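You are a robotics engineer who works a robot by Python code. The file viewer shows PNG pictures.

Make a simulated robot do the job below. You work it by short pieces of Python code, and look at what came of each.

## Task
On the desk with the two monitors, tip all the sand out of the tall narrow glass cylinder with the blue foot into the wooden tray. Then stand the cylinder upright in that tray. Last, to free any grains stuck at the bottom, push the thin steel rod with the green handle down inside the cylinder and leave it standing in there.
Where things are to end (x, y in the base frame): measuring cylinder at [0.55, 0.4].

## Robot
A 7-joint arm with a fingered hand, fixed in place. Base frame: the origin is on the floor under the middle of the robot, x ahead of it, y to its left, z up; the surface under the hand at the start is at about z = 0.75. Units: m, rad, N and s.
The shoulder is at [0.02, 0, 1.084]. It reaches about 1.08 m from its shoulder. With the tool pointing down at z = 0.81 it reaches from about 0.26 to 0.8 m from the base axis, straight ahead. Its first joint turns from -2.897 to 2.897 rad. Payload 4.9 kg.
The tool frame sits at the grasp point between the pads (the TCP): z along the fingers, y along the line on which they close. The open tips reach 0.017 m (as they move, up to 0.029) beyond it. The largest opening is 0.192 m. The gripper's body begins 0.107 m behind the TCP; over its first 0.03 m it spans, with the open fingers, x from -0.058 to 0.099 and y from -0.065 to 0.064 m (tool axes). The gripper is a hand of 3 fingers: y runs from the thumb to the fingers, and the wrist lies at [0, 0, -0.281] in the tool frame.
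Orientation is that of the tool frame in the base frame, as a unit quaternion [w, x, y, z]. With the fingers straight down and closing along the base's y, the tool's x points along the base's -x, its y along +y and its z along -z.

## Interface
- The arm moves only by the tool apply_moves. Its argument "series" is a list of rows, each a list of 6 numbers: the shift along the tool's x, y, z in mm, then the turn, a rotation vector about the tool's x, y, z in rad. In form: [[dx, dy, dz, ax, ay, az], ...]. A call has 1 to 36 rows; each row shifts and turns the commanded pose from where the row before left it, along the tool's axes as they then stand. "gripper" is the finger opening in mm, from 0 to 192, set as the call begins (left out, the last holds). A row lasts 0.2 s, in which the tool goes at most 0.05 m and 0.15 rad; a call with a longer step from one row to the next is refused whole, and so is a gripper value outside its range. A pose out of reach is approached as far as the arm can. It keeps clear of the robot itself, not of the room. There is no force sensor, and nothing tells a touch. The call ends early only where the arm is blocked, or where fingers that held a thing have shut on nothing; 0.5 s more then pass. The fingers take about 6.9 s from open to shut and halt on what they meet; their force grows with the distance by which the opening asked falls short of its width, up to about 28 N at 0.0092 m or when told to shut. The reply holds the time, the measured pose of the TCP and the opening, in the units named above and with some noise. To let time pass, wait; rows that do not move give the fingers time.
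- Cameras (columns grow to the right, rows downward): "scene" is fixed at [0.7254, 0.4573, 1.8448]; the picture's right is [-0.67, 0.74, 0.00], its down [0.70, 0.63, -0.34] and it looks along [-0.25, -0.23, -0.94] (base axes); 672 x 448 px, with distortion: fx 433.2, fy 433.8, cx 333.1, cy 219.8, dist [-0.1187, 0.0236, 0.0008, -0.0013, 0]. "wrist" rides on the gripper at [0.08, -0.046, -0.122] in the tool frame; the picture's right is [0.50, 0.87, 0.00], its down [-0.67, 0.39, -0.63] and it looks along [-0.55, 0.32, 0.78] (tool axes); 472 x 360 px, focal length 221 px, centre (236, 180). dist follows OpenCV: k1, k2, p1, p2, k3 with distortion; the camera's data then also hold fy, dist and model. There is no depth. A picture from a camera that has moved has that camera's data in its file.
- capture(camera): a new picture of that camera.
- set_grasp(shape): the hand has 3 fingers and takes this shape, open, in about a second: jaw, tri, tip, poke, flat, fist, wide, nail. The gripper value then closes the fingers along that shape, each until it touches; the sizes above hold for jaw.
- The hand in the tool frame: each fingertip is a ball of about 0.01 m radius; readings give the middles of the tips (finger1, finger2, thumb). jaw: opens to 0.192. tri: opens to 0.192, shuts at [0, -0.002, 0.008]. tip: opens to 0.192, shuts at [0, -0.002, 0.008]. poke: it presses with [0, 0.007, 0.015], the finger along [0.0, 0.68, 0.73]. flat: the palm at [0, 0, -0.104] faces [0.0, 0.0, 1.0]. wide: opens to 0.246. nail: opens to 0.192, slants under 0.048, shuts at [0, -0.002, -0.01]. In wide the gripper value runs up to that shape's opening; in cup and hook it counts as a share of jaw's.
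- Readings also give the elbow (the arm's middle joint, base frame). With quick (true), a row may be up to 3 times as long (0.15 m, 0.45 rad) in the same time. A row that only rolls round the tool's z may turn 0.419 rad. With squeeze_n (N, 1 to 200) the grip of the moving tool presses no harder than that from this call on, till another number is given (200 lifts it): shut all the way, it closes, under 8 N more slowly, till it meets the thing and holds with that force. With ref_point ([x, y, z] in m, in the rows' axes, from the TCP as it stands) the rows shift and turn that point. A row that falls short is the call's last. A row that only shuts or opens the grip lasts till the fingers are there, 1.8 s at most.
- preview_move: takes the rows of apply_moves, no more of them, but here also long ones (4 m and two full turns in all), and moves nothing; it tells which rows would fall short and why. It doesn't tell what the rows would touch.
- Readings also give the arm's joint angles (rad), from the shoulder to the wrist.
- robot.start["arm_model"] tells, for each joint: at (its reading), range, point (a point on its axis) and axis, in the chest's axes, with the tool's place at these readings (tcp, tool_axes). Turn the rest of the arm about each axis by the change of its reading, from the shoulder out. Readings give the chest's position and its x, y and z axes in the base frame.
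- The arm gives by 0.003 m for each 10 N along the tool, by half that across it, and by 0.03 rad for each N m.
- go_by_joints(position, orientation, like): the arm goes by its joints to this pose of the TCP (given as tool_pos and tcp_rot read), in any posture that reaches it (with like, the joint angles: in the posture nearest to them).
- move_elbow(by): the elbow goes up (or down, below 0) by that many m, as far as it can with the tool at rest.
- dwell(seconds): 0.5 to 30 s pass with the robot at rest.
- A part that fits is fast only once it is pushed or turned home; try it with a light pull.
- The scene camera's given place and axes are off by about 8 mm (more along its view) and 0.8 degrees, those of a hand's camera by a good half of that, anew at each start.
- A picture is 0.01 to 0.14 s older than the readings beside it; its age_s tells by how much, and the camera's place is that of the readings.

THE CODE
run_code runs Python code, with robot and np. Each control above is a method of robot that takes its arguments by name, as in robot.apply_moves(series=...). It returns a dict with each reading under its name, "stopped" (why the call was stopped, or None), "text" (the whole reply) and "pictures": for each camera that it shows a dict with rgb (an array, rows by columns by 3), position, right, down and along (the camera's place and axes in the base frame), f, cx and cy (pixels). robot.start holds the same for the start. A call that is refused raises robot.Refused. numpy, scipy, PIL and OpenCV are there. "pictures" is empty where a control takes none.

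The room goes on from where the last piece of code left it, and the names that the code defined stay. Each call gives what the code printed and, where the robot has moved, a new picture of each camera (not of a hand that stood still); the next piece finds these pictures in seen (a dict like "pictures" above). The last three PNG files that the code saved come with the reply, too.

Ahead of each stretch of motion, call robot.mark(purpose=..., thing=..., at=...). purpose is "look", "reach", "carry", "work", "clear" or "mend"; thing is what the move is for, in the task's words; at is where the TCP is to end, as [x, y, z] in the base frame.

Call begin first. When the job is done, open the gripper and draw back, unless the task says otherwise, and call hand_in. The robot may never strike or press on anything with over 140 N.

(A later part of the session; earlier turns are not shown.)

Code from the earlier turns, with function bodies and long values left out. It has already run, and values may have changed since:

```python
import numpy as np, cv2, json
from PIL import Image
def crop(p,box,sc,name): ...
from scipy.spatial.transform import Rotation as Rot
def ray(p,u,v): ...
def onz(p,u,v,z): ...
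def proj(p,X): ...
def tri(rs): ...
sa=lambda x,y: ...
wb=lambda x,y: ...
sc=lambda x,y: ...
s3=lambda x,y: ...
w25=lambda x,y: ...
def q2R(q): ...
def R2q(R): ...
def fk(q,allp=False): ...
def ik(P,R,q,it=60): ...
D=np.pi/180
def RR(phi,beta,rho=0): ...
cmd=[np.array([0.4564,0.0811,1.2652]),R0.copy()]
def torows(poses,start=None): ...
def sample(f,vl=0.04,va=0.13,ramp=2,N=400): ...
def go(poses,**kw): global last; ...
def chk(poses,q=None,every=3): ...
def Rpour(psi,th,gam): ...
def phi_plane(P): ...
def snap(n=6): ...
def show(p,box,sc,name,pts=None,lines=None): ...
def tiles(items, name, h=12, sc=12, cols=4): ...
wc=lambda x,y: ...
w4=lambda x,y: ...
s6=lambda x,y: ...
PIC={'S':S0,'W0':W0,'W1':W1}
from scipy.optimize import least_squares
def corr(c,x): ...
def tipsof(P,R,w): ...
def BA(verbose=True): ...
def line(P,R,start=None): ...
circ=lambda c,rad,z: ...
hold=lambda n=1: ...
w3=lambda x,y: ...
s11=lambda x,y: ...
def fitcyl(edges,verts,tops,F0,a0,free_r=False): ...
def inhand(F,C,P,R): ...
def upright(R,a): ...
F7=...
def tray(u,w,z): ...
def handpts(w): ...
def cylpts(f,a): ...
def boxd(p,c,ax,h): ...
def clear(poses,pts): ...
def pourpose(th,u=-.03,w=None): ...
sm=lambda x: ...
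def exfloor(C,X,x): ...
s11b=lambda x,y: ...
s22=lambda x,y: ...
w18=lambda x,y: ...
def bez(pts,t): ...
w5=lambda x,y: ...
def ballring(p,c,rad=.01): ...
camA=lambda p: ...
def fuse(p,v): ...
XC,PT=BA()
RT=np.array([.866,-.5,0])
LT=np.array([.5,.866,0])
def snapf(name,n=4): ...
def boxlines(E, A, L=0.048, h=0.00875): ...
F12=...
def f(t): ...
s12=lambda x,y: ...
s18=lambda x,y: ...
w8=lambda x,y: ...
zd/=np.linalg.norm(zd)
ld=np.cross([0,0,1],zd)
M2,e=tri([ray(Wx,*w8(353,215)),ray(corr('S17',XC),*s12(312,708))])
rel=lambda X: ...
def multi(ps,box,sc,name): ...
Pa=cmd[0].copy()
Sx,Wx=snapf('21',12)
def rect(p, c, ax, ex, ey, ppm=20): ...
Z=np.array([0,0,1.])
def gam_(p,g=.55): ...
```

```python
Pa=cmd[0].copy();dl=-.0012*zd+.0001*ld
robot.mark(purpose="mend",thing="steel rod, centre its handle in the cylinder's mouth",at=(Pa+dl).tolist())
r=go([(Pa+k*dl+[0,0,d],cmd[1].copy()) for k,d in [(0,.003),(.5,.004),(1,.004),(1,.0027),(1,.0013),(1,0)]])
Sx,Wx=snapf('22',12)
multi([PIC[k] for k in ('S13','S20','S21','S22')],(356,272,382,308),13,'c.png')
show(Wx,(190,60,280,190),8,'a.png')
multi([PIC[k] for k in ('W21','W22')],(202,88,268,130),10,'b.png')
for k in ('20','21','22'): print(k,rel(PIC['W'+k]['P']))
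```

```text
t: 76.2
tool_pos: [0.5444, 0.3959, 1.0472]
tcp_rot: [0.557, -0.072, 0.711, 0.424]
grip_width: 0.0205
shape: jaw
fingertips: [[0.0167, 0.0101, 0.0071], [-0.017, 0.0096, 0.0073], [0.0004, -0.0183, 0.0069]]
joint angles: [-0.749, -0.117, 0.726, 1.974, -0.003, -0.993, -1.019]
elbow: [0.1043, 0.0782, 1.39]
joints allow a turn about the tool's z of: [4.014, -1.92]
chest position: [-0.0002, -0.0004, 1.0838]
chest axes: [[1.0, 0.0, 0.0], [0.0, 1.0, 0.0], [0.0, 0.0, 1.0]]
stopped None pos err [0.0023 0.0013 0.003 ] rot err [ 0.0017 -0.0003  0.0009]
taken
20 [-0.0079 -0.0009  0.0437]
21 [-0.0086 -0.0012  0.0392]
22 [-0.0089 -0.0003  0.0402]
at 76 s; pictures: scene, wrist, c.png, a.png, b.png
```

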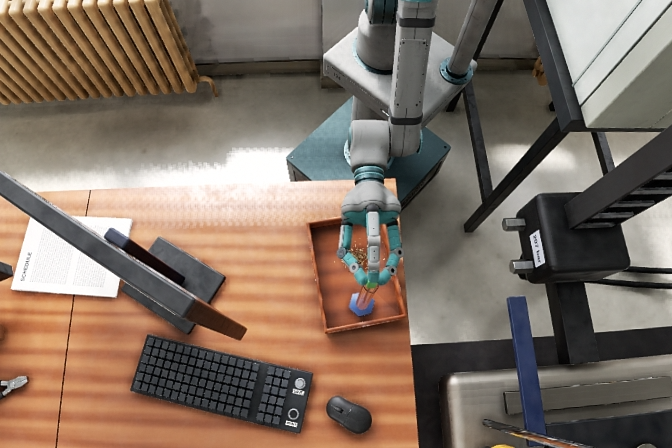

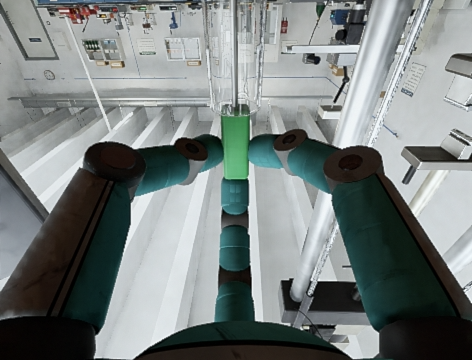

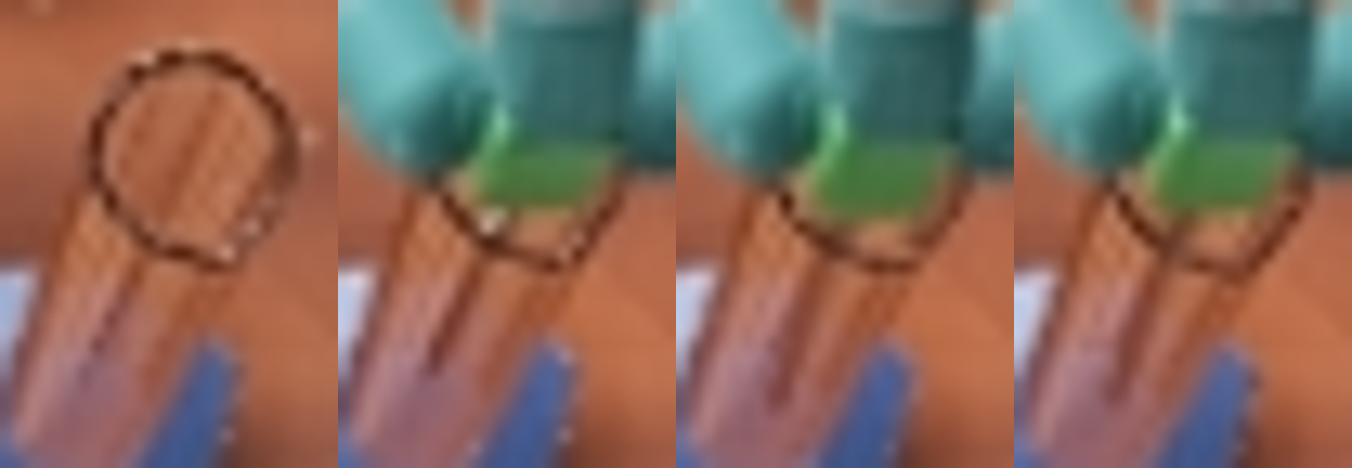

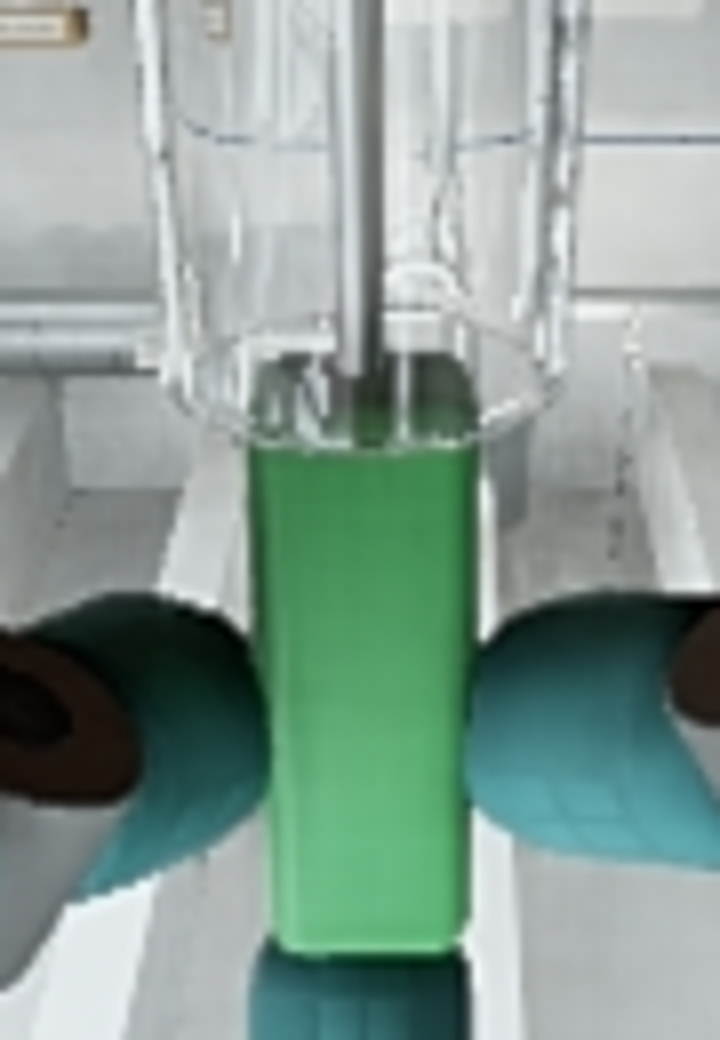

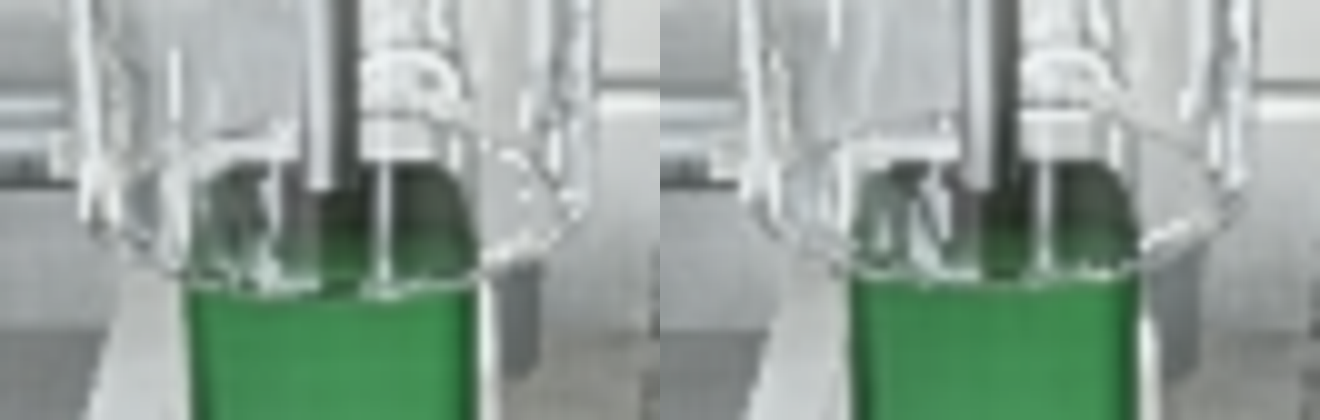

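```python
from scipy.ndimage import map_coordinates, gaussian_filter
def shift(a,b,box,init=(0,0),sg=.7):
    A=[gaussian_filter(a['rgb'][...,c].astype(float),sg) for c in range(3)];B=[gaussian_filter(b['rgb'][...,c].astype(float),sg) for c in range(3)]
    yy,xx=np.mgrid[box[1]:box[3],box[0]:box[2]]
    def res(x): return np.concatenate([(map_coordinates(B[c][box[1]-15 if box[1]>15 else 0:box[3]+15,box[0]-15:box[2]+15],[yy+x[1]-(box[1]-15 if box[1]>15 else 0),xx+x[0]-box[0]+15],order=3)*x[2]+x[3]-A[c][yy,xx]).ravel() for c in range(3)])
    return least_squares(res,[init[0]+.01,init[1]+.01,1,0]).x[:2].round(2)
for k in ('18','19','21','22'):
    a,b=PIC['S20'],PIC['S'+k]
    print('S',k,'body',shift(a,b,(358,195,386,222)),'topfinger',shift(a,b,(369,252,381,274)),'disc',shift(a,b,(350,263,358,272)),'faredge',shift(a,b,(365,285,376,290)),'ring',shift(a,b,(370,290,379,295)),'foot',shift(a,b,(347,308,375,319)))
    a,b=PIC['W20'],PIC['W'+k]
    print('W',k,'bg',shift(a,b,(80,30,200,70)),'tubeL',shift(a,b,(203,60,214,84)),'tubeR',shift(a,b,(256,60,268,84)),'hend',shift(a,b,(220,165,252,185)),'hside',shift(a,b,(217,121,254,132)),'rod',shift(a,b,(229,2,241,30)),'f1',shift(a,b,(272,128,305,150)),'th',shift(a,b,(175,137,205,160)))
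multi([PIC[k] for k in ('W20','W21','W22')],(204,90,266,124),7,'a.png')
for k in ('18','19','20','21','22'):
    im=PIC['W'+k]['rgb'].astype(float);print(k,np.round(im[108:122,231:241,0].mean(1)).astype(int),np.round(im[94:107,241:245,0].mean(1)).astype(int))
for k in ('13','18','19','20','21','22'):
    im=PIC['S'+k]['rgb'].astype(float);print(k,np.round((im[284:296,370:373,0]-im[284:296,370:373,1]).mean(1)).astype(int),np.round(im[284:296,370:373].mean((1,2))).astype(int))
print(np.round(PIC['S13']['rgb'][273:280,369:373].mean((1,2))),np.round(PIC['S13']['rgb'][282:286,360:382].mean((0,2))))
```

```text
S 18 body [ 0.84 -0.94] topfinger [ 1.27 -0.14] disc [ 0.78 -0.09] faredge [ 0.2  -0.21] ring [-0.01 -0.07] foot [ 0.01 -0.03]
W 18 bg [-0.2  -0.34] tubeL [-1.81 -0.53] tubeR [-0.84  0.3 ] hend [ 0.05 -0.79] hside [0.09 0.64] rod [ 0.35 -0.35] f1 [-0.11 -0.24] th [ 0.16 -0.14]
S 19 body [0.3  1.11] topfinger [0.41 0.94] disc [0.78 0.9 ] faredge [0.47 1.04] ring [0.02 0.43] foot [ 0.02 -0.01]
W 19 bg [-0.59 -2.07] tubeL [-2.19 -1.81] tubeR [-1.69  0.7 ] hend [0.2  1.22] hside [1.05 3.07] rod [3.42 0.47] f1 [0.01 1.4 ] th [1.05 0.62]
S 21 body [-0.1   0.44] topfinger [-0.03  0.02] disc [0.07 0.16] faredge [0.09 0.35] ring [-0.09  0.3 ] foot [0.08 0.08]
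W 21 bg [-0.24 -0.94] tubeL [ 0.32 -1.14] tubeR [ 0.29 -0.61] hend [0.16 1.  ] hside [ 0.18 -1.28] rod [ 0.31 -1.03] f1 [0.25 0.53] th [0.26 0.23]
S 22 body [-0.14  0.03] topfinger [ 0.06 -0.23] disc [ 0.19 -0.19] faredge [0.1  0.09] ring [0.08 0.57] foot [0.32 0.18]
W 22 bg [-0.11 -0.5 ] tubeL [ 0.9  -0.47] tubeR [0.12 1.5 ] hend [0.33 0.45] hside [ 0.22 -0.67] rod [ 0.56 -0.66] f1 [0.07 0.3 ] th [1.   0.17]
18 [21 13 24 35 42 49 64 72 73 74 73 73 73 76] [180 214 156 156 236 239 200 204 157  54  20  25  26]
19 [ 78  74  74  69  70  72  74  77  86 107 125 133  79  67] [221 186 181 163 206 210 180 202 190 192 188  84  63]
20 [ 65  84 163 125  56  51  61  67  66  66  65  65  66  67] [162 209 194 151 204 234 235 235 231 185  79  59  64]
21 [ 80  80  73  74  76  77  87 105 112  96  77  65  64  65] [218 202 203 209 202 162 196 202 204 215  93  57  64]
22 [ 80  75  72  76  80  87 101 112 104  73  63  61  62  62] [208 199 213 203 163 227 200 196 200 180  82  64  70]
13 [71 70 69 70 69 67 61 57 60 67 71 73] [111 113 117 121 120 126 121  83  79 111 102 101]
18 [-42 -35 -25  -1  35  58  60  56  60  67  72  74] [ 83  85  81  81 108 124 123  83  78 110 101 100]
19 [-46 -46 -44 -39 -17  19  47  55  58  64  71  74] [102 102  98  94  93 103 114 109  79 100 101  97]
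20 [-44 -42 -34 -10  28  54  59  57  59  67  72  74] [ 90  86  83  83 113 124 122  90  76 109 101  99]
21 [-46 -45 -42 -30   1  39  56  56  58  66  72  74] [ 86  83  82  82  92 118 126 106  70 108 102  99]
22 [-49 -48 -41 -19  19  51  62  59  58  65  71  74] [ 90  86  84  84 105 118 129 111  76 100 106  98]
[120. 123. 133.  61. 100. 124. 116.] [108. 108.  93.  55. 121. 110. 106. 111. 112. 105.  99. 113. 120. 119. 122. 123. 107.  76.  73. 114. 107. 101.]
at 76 s; pictures: a.png
```

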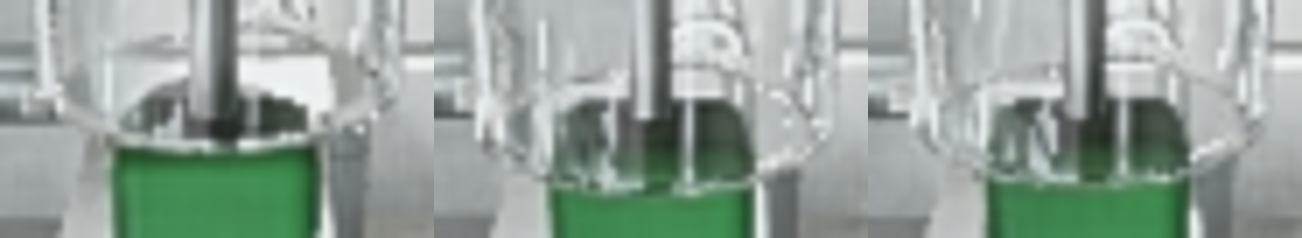

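```python
def diag(k,prev):
    a,b=PIC['S20'],PIC['S'+k]
    print('S',k,'body',shift(a,b,(358,195,386,222)),'faredge',shift(a,b,(365,285,376,290)),'ring',shift(a,b,(370,290,379,295)),'foot',shift(a,b,(347,308,375,319)))
    a,b=PIC['W20'],PIC['W'+k]
    print('W',k,'bg',shift(a,b,(80,30,200,70)),'hend',shift(a,b,(220,165,252,185)),'rod',shift(a,b,(229,2,241,30)),rel(b['P']))
    multi([PIC['S'+j] for j in ('20',*prev,k)],(356,272,382,308),13,'c.png')
    show(b,(190,60,280,190),8,'a.png')
Pa=cmd[0].copy();dl=-.0013*zd+.0002*ld
r=go([(Pa+k*dl+[0,0,d],cmd[1].copy()) for k,d in [(0,.0035),(.5,.005),(1,.0045),(1,.003),(1,.0015),(1,0)]])
Sx,Wx=snapf('23',12);diag('23',('21','22'))
```

```text
t: 77.8
tool_pos: [0.5431, 0.3936, 1.0472]
tcp_rot: [0.557, -0.072, 0.711, 0.424]
grip_width: 0.0217
shape: jaw
fingertips: [[0.0157, 0.0096, 0.007], [-0.0169, 0.0102, 0.0078], [0.0004, -0.0183, 0.0069]]
joint angles: [-0.749, -0.12, 0.728, 1.979, -0.003, -0.995, -1.019]
elbow: [0.1043, 0.0782, 1.39]
joints allow a turn about the tool's z of: [4.014, -1.92]
chest position: [-0.0002, -0.0005, 1.0838]
chest axes: [[1.0, 0.0, 0.0], [0.0, 1.0, 0.0], [0.0, 0.0, 1.0]]
stopped None pos err [ 0.0021 -0.0003  0.003 ] rot err [ 0.0017 -0.0003  0.0009]
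taken
S 23 body [-0.12 -0.76] faredge [ 0.21 -1.21] ring [0.24 0.2 ] foot [0.17 0.12]
W 23 bg [-0.21 -0.91] hend [0.37 1.03] rod [ 1.27 -0.72] [-0.0109 -0.0004  0.0394]
at 78 s; pictures: scene, wrist, c.png, a.png
```

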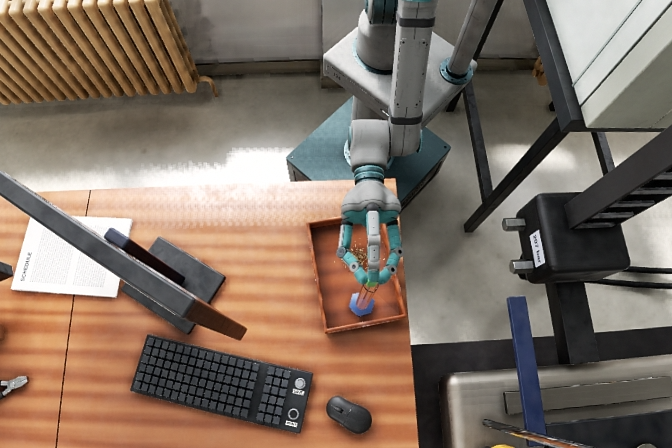

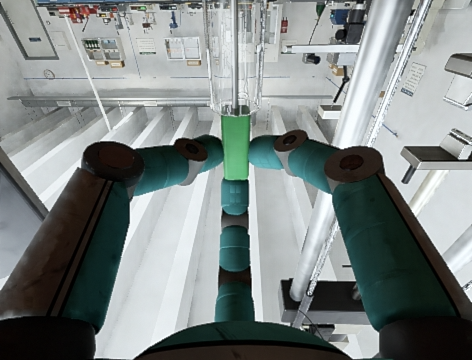

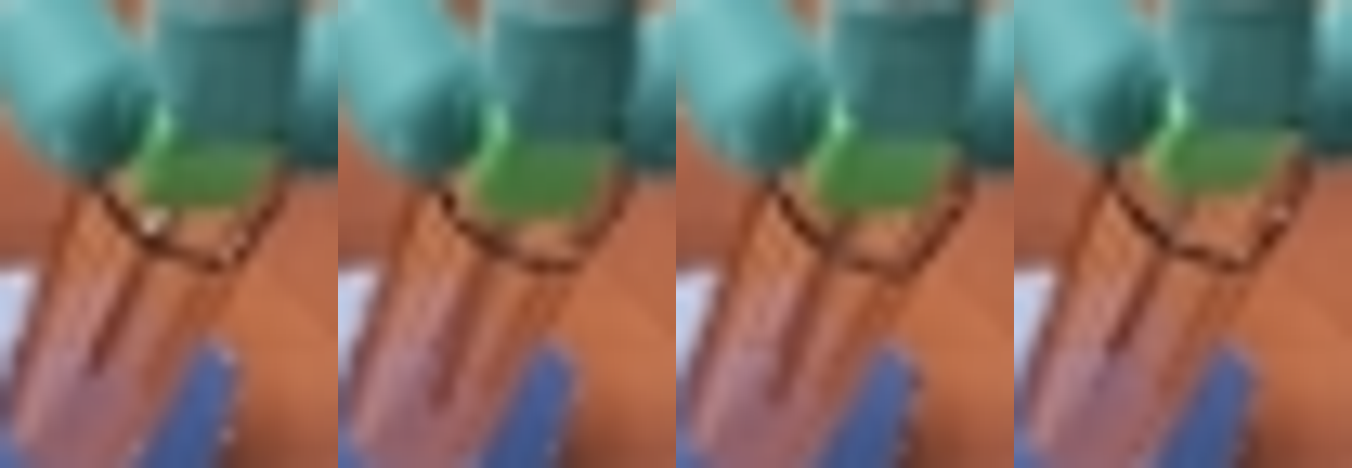

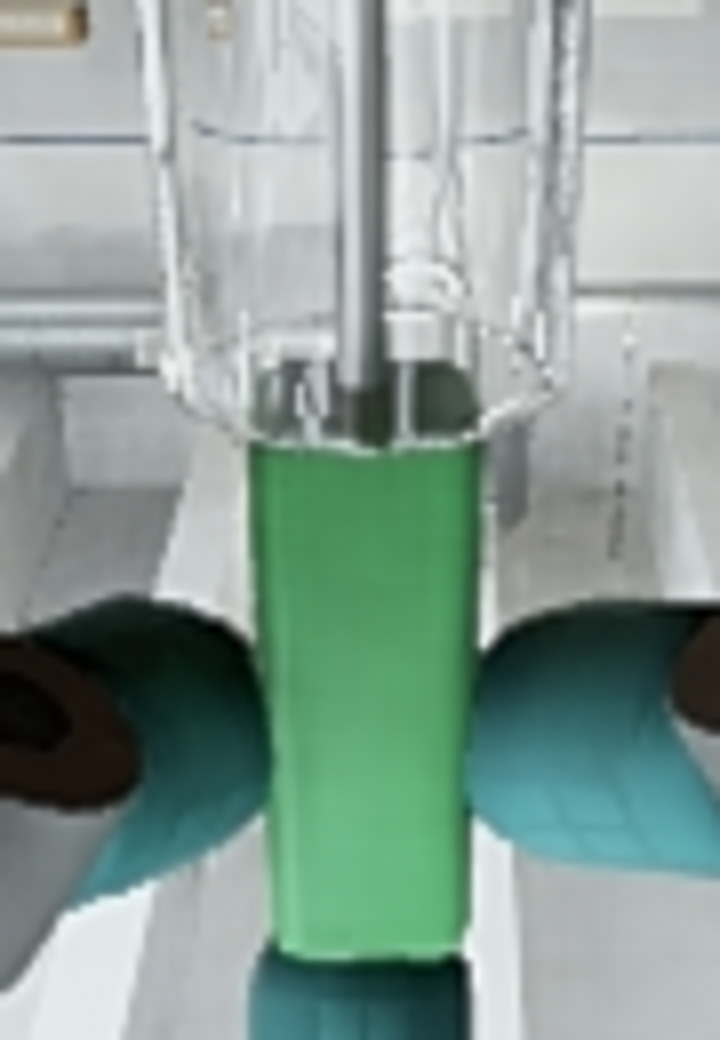

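```python
Pa=cmd[0].copy();dl=.0010*zd
r=go([(Pa+k*dl+[0,0,d],cmd[1].copy()) for k,d in [(0,.0035),(.5,.0045),(1,.004)]])
Sx,Wx=snapf('24',12);diag('24',('22','23'))
```

```text
t: 78.7
tool_pos: [0.5437, 0.3941, 1.0483]
tcp_rot: [0.556, -0.072, 0.712, 0.423]
grip_width: 0.0223
shape: jaw
fingertips: [[0.0168, 0.0092, 0.0075], [-0.0155, 0.0089, 0.0071], [0.0004, -0.0183, 0.0069]]
joint angles: [-0.749, -0.126, 0.723, 1.981, -0.003, -0.984, -1.019]
elbow: [0.1013, 0.0747, 1.3882]
joints allow a turn about the tool's z of: [4.014, -1.92]
chest position: [-0.0002, -0.0004, 1.0838]
chest axes: [[1.0, 0.0, 0.0], [0.0, 1.0, -0.0001], [0.0, 0.0001, 1.0]]
stopped None pos err [ 0.002  -0.0005  0.0001] rot err [-0.0007  0.0021  0.0005]
taken
S 24 body [-0.03 -0.86] faredge [-0.17 -1.01] ring [0.04 0.5 ] foot [0.18 0.07]
W 24 bg [0.11 0.28] hend [0.26 0.1 ] rod [-0.97  0.54] [-0.0103 -0.0007  0.0417]
at 79 s; pictures: scene, wrist, c.png, a.png
```

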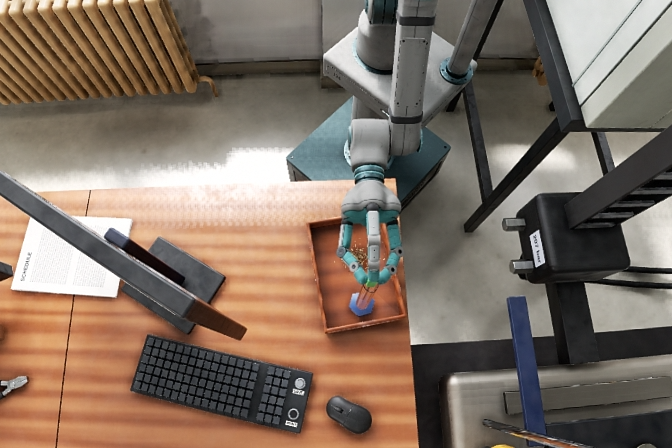

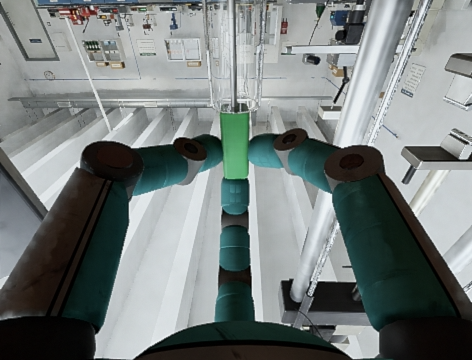

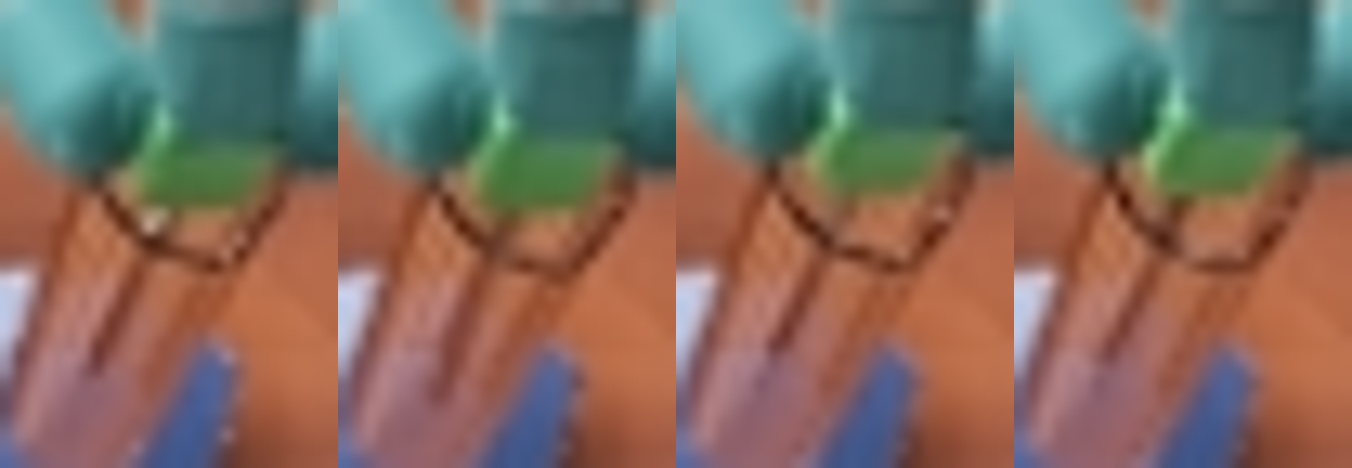

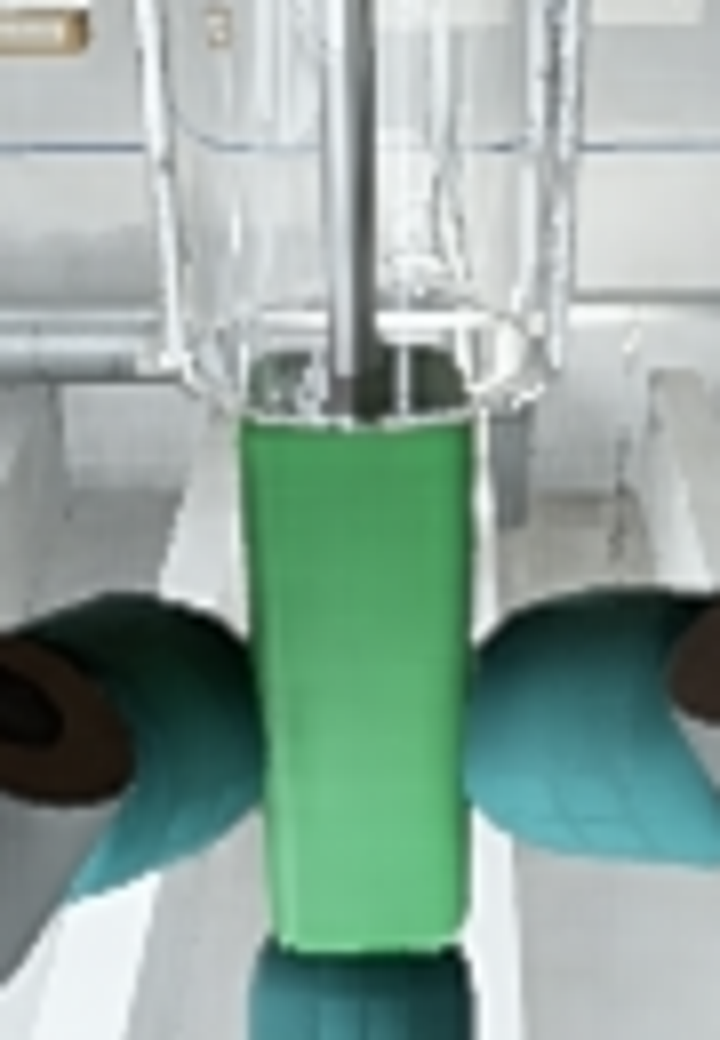

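```python
robot.mark(purpose="work",thing="push the steel rod down inside the cylinder",at=(cmd[0]-[0,0,.013]).tolist())
Pa=cmd[0].copy();dl=.0007*zd+.0003*ld
r=go([(Pa+k*dl+[0,0,d],cmd[1].copy()) for k,d in [(1,0),(1,-.0007),(1,-.0018),(1,-.003),(1,-.004)]])
Sx,Wx=snapf('25',12);diag('25',('22','24'))
```

```text
t: 80.1
tool_pos: [0.5446, 0.394, 1.0459]
tcp_rot: [0.557, -0.071, 0.711, 0.424]
grip_width: 0.022
shape: jaw
fingertips: [[0.016, 0.0101, 0.007], [-0.0155, 0.0089, 0.0071], [0.0004, -0.0183, 0.0069]]
joint angles: [-0.749, -0.117, 0.728, 1.974, -0.003, -0.995, -1.021]
elbow: [0.1051, 0.0774, 1.3888]
joints allow a turn about the tool's z of: [4.014, -1.92]
chest position: [-0.0002, -0.0005, 1.0838]
chest axes: [[1.0, 0.0, 0.0], [0.0, 1.0, 0.0], [0.0, 0.0, 1.0]]
stopped None pos err [ 0.0025 -0.0013  0.0017] rot err [ 0.0028  0.0005 -0.0005]
taken
S 25 body [-0.01  0.03] faredge [ 0.09 -0.53] ring [0.11 0.31] foot [0.2  0.15]
W 25 bg [-0.29 -0.99] hend [0.7  0.97] rod [-1.42 -0.92] [-0.0095 -0.0008  0.0393]
at 80 s; pictures: scene, wrist, c.png, a.png
```

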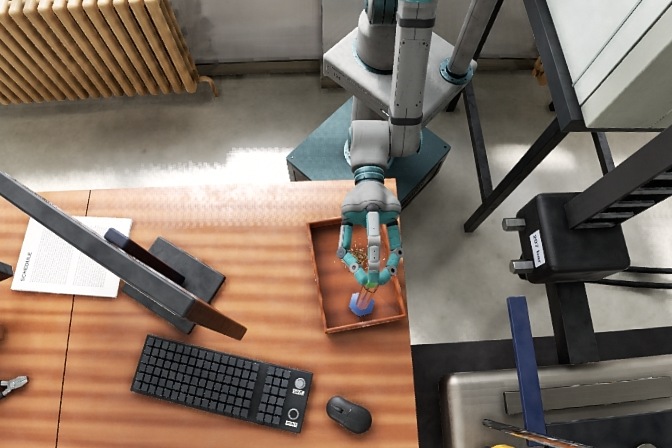

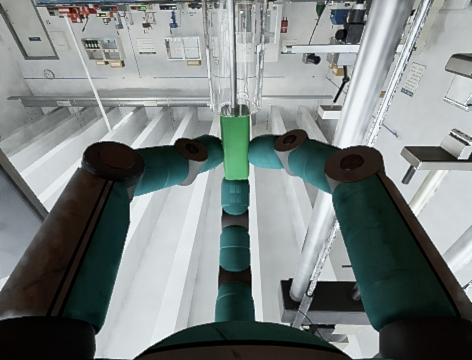

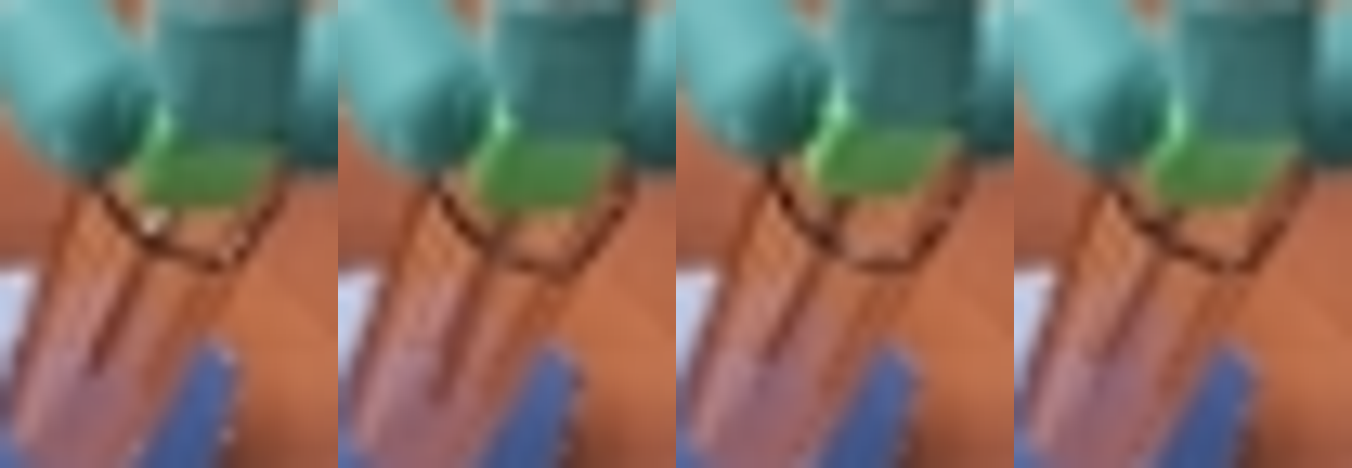

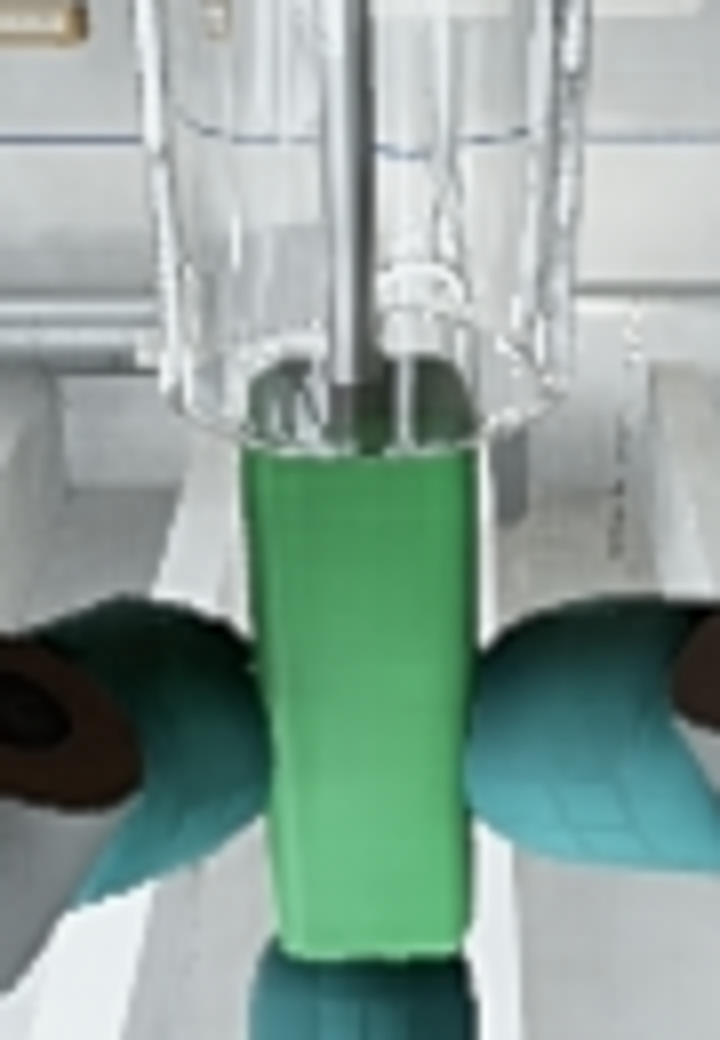

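```python
Pa=cmd[0].copy();dl=.0006*ld
robot.mark(purpose="mend",thing="steel rod, centre its handle in the cylinder's mouth",at=(Pa+dl).tolist())
r=go([(Pa+k*dl+[0,0,d],cmd[1].copy()) for k,d in [(0,.003),(1,.0038),(1,.0028)]])
Sx,Wx=snapf('26',12);diag('26',('24','25'))
def lat(k):
    im=PIC['W'+k]['rgb'].astype(float);o=[]
    row=im[119:124,:,0].mean(0)
    for a,b,sg in ((216,226,-1),(245,254,1)):
        g=np.clip(sg*np.diff(row[a:b+1]),0,None)**2;o.append((g*(np.arange(a,b)+.5)).sum()/g.sum())
    return np.round([np.mean(o),o[1]-o[0]],2),shift(PIC['W25'],PIC['W'+k],(205,80,217,95))[0],shift(PIC['W25'],PIC['W'+k],(254,80,266,95))[0]
for k in ('21','22','23','24','25','26'): print(k,lat(k))
```

```text
t: 81.1
tool_pos: [0.5443, 0.3947, 1.0484]
tcp_rot: [0.557, -0.071, 0.712, 0.422]
grip_width: 0.0227
shape: jaw
fingertips: [[0.0166, 0.0095, 0.0074], [-0.0155, 0.0089, 0.0071], [0.0004, -0.0183, 0.0069]]
joint angles: [-0.75, -0.12, 0.724, 1.976, 0.0, -0.988, -1.021]
elbow: [0.1042, 0.0765, 1.3939]
joints allow a turn about the tool's z of: [4.014, -1.92]
chest position: [-0.0002, -0.0004, 1.0838]
chest axes: [[1.0, 0.0, 0.0], [0.0, 1.0, -0.0001], [0.0, 0.0001, 1.0]]
stopped None pos err [ 0.0027 -0.001   0.0014] rot err [-0.0009  0.0013 -0.0029]
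taken
S 26 body [ 0.33 -0.2 ] faredge [ 0.29 -0.61] ring [0.25 0.37] foot [0.31 0.16]
W 26 bg [-0.12 -0.02] hend [0.18 0.43] rod [-1.07  0.11] [-0.0097 -0.0003  0.0408]
21 (array([234.8 ,  29.16]), np.float64(-0.56), np.float64(-0.13))
22 (array([234.91,  28.95]), np.float64(0.01), np.float64(-0.22))
23 (array([235.07,  28.99]), np.float64(0.35), np.float64(0.1))
24 (array([234.22,  29.26]), np.float64(0.14), np.float64(-0.24))
25 (array([234.52,  29.74]), np.float64(0.0), np.float64(0.0))
26 (array([234.4 ,  29.59]), np.float64(-1.0), np.float64(-1.06))
at 81 s; pictures: scene, wrist, c.png, a.png
```

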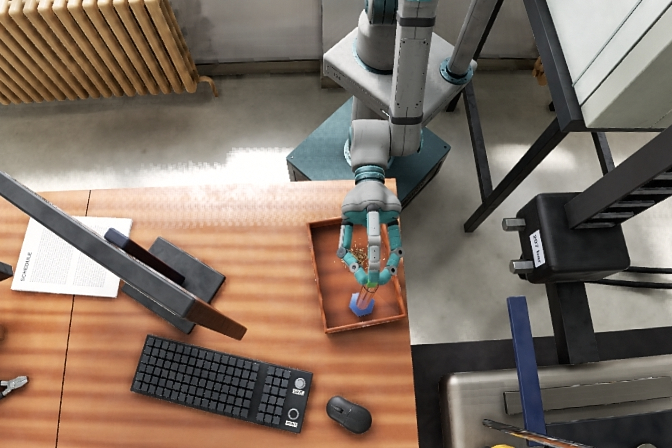

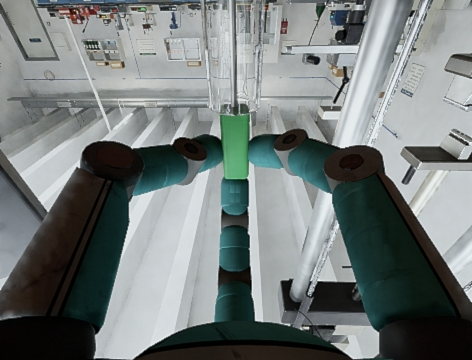

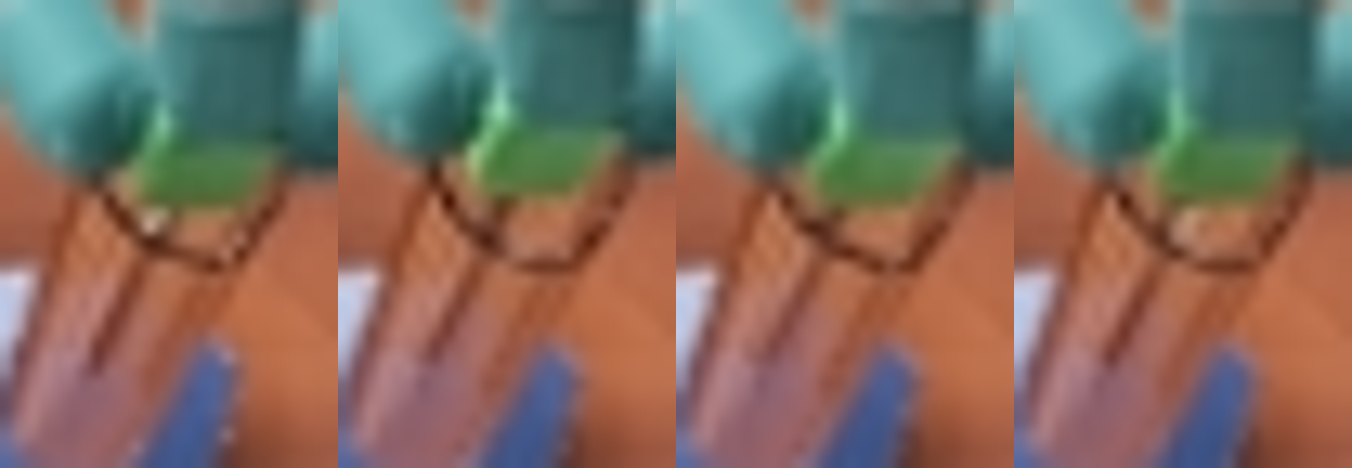

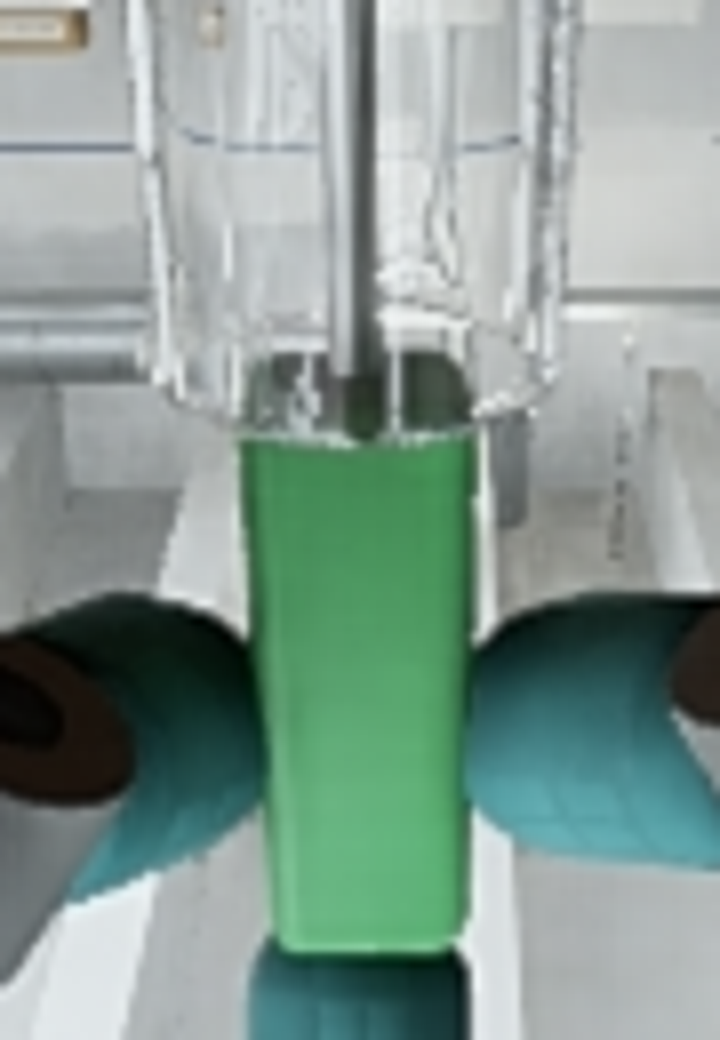

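```python
robot.mark(purpose="work",thing="push the steel rod down inside the cylinder",at=(cmd[0]-[0,0,.012]).tolist())
Pa=cmd[0].copy()
r=go([(Pa-[0,0,d],cmd[1].copy()) for d in (.0012,.0024,.0036)])
Sx,Wx=snapf('27',12);diag('27',('25','26'));print(lat('27'))
```

```text
t: 82.2
tool_pos: [0.5437, 0.3956, 1.0466]
tcp_rot: [0.558, -0.072, 0.71, 0.423]
grip_width: 0.0213
shape: jaw
fingertips: [[0.0173, 0.0102, 0.0067], [-0.0169, 0.0099, 0.0078], [0.0, -0.0171, 0.0074]]
joint angles: [-0.75, -0.115, 0.728, 1.974, 0.0, -0.997, -1.023]
elbow: [0.1029, 0.0785, 1.3898]
joints allow a turn about the tool's z of: [4.014, -1.92]
chest position: [-0.0002, -0.0005, 1.0838]
chest axes: [[1.0, 0.0, 0.0], [0.0, 1.0, 0.0], [0.0, 0.0, 1.0]]
stopped None pos err [ 0.0021 -0.0001  0.0032] rot err [ 0.0013 -0.003  -0.0009]
taken
S 27 body [0.5  0.06] faredge [ 0.59 -0.57] ring [0.24 0.34] foot [0.28 0.16]
W 27 bg [-0.41 -1.37] hend [1.08 1.04] rod [-2.86 -1.29] [-0.0091  0.0001  0.039 ]
(array([234.47,  29.82]), np.float64(-1.57), np.float64(-1.22))
at 82 s; pictures: scene, wrist, c.png, a.png
```

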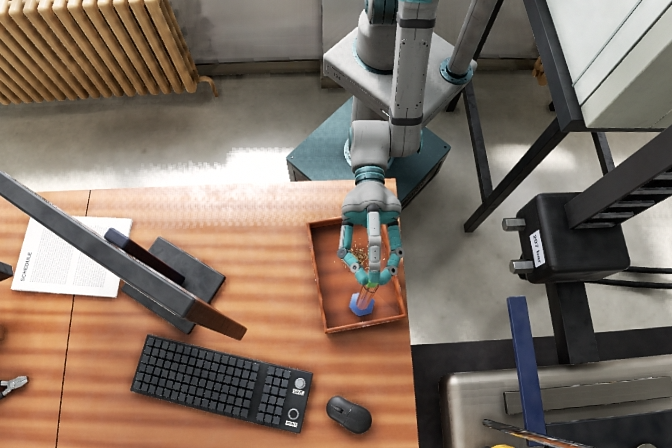

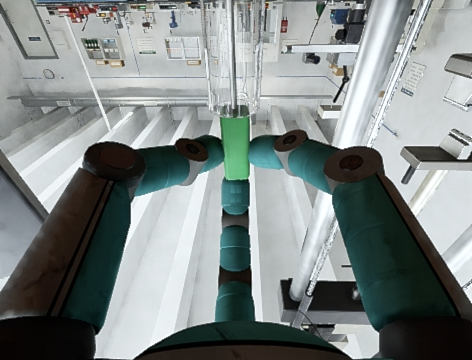

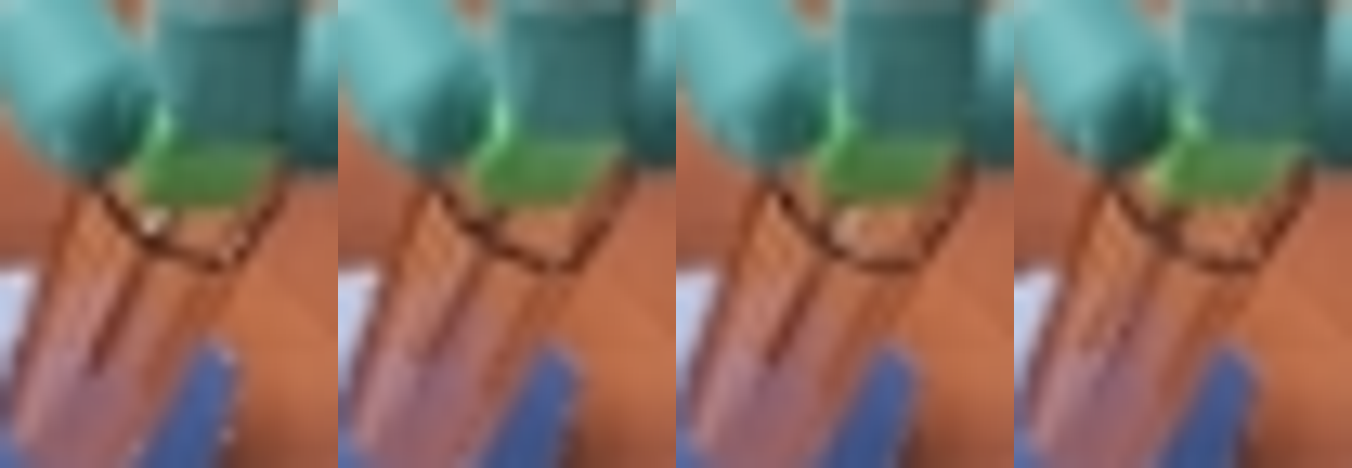

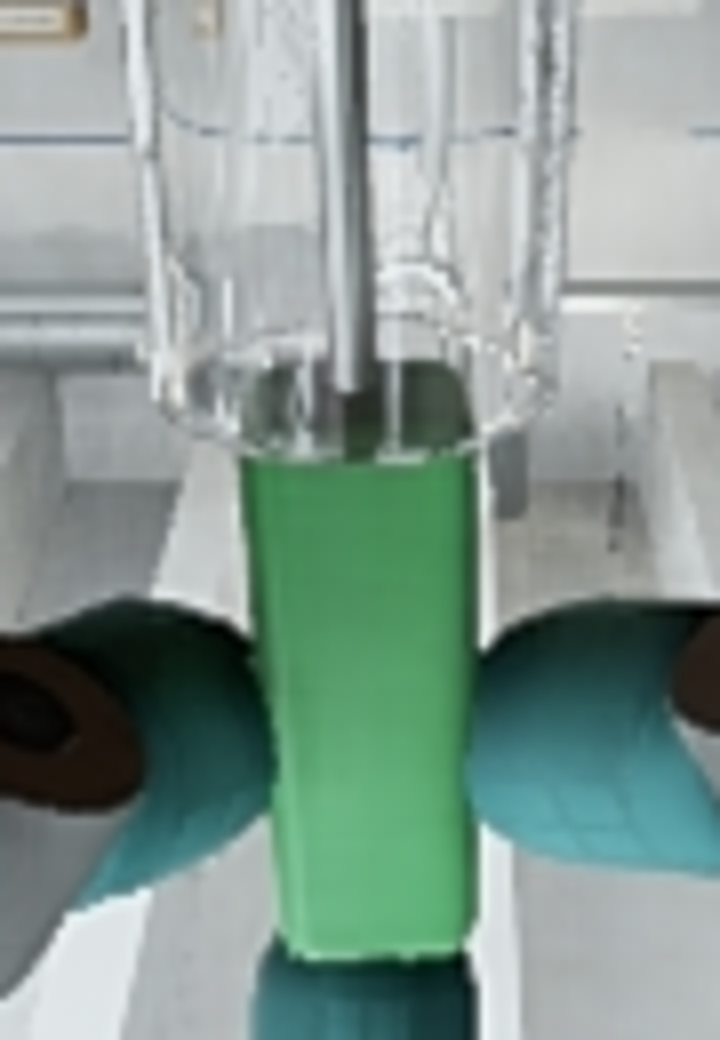

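```python
PV=RT*.0392+np.array([0,0,.0103])-.0003*LT
def twist(ang,n,dz=0):
    Pa,Ra=[x.copy() for x in cmd];c=Pa+Ra@PV;o=[]
    for t in sm(np.arange(1,n+1)/n):
        R=Rot.from_rotvec([0,0,ang*D*t]).as_matrix()@Ra;o.append((c-R@PV+[0,0,dz*t],R))
    return o
r=go(twist(10,9))
Sx,Wx=snapf('28',12);diag('28',('26','27'));print(lat('28'))
```

```text
t: 84.2
tool_pos: [0.5444, 0.3962, 1.0472]
tcp_rot: [0.521, -0.134, 0.7, 0.469]
grip_width: 0.0218
shape: jaw
fingertips: [[0.0173, 0.0102, 0.0067], [-0.0168, 0.0099, 0.0068], [0.0005, -0.0171, 0.0059]]
joint angles: [-0.614, -0.096, 0.742, 1.974, -0.353, -1.058, -0.853]
elbow: [0.1201, 0.0712, 1.3831]
joints allow a turn about the tool's z of: [3.84, -2.094]
chest position: [-0.0002, -0.0005, 1.0838]
chest axes: [[1.0, 0.0, 0.0], [0.0, 1.0, 0.0], [0.0, 0.0, 1.0]]
stopped None pos err [0.0015 0.0015 0.0038] rot err [ 0.0014 -0.0072 -0.003 ]
taken
S 28 body [-8.37  1.12] faredge [ 1.25 -0.19] ring [0.82 0.18] foot [ 0.91 -0.15]
W 28 bg [-0.15  1.73] hend [1.25 1.29] rod [ 0.58 -1.23] [-0.0087 -0.0003  0.0389]
(array([234.8 ,  30.09]), np.float64(1.08), np.float64(-1.31))
at 84 s; pictures: scene, wrist, c.png, a.png
```

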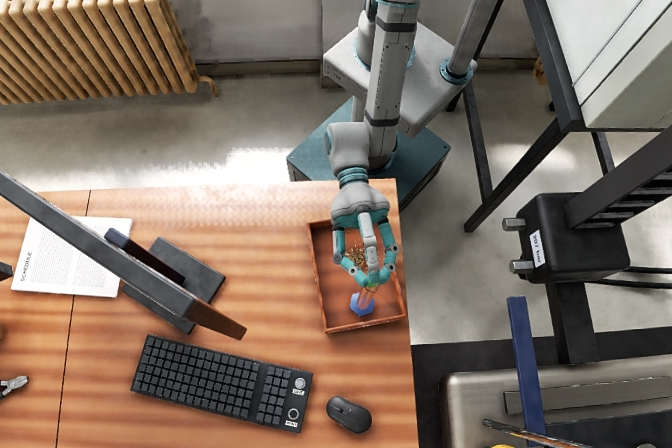

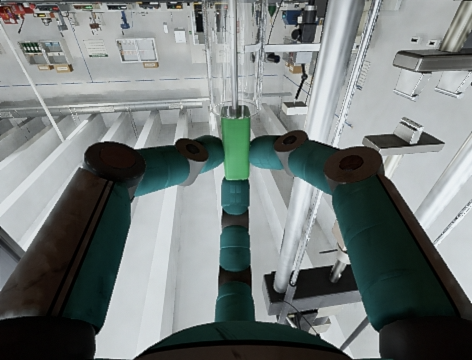

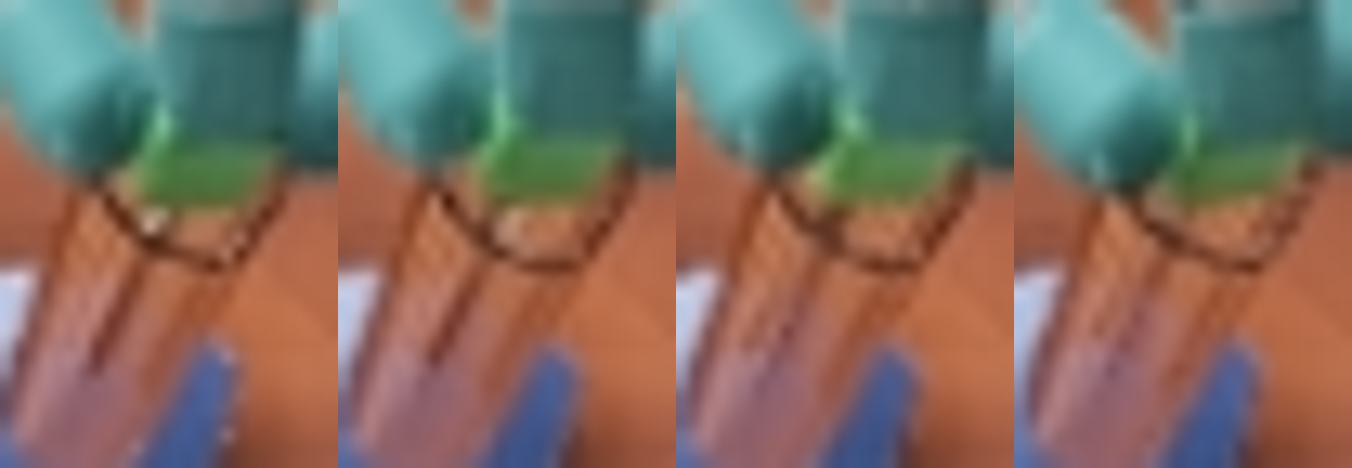

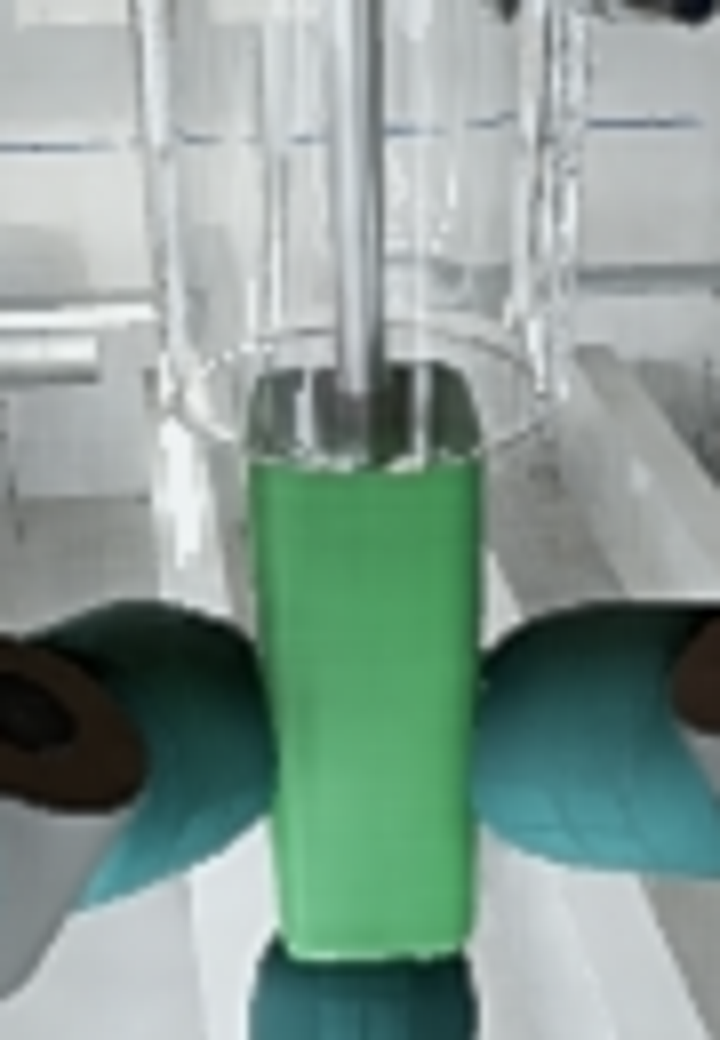

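```python
zd2=cmd[1][:,2].copy();zd2[2]=0;zd2/=np.linalg.norm(zd2);ld2=np.cross([0,0,1],zd2)
Pa,Ra=[x.copy() for x in cmd];c=Pa+Ra@PV
def pz(d,z,pit):
    R=Rot.from_rotvec(-ld2*pit*D).as_matrix()@Ra;return c+d*zd2+[0,0,z]-R@PV,R
r=go([pz(0,.003,0),pz(.0007,.0055,.5),pz(.0014,.0052,1),pz(.0014,.0036,1),pz(.0014,.002,1),pz(.0014,.0008,1)])
Sx,Wx=snapf('29',12);diag('29',('27','28'));print(lat('29'))
multi([PIC['S'+j] for j in ('13','27','28','29')],(344,272,384,322),8,'b.png')
```

```text
t: 85.5
tool_pos: [0.5453, 0.3958, 1.0466]
tcp_rot: [0.523, -0.134, 0.695, 0.475]
grip_width: 0.0214
shape: jaw
fingertips: [[0.0167, 0.0104, 0.0075], [-0.0163, 0.0092, 0.0075], [-0.0004, -0.0191, 0.0074]]
joint angles: [-0.609, -0.087, 0.747, 1.965, -0.363, -1.08, -0.846]
elbow: [0.1237, 0.0719, 1.3815]
joints allow a turn about the tool's z of: [3.84, -2.094]
chest position: [-0.0002, -0.0005, 1.0838]
chest axes: [[1.0, 0.0, 0.0], [0.0, 1.0, 0.0], [0.0, 0.0, 1.0]]
stopped None pos err [0.0019 0.0005 0.0026] rot err [ 0.0011 -0.0031  0.0027]
taken
S 29 body [-9.16  1.05] faredge [1.38 0.34] ring [1.13 0.36] foot [ 0.98 -0.09]
W 29 bg [4.83 4.62] hend [1.  0.7] rod [0.93 0.43] [-0.0079 -0.0004  0.0394]
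(array([235.  ,  28.95]), np.float64(1.3), np.float64(-2.52))
at 85 s; pictures: scene, wrist, c.png, a.png, b.png
```

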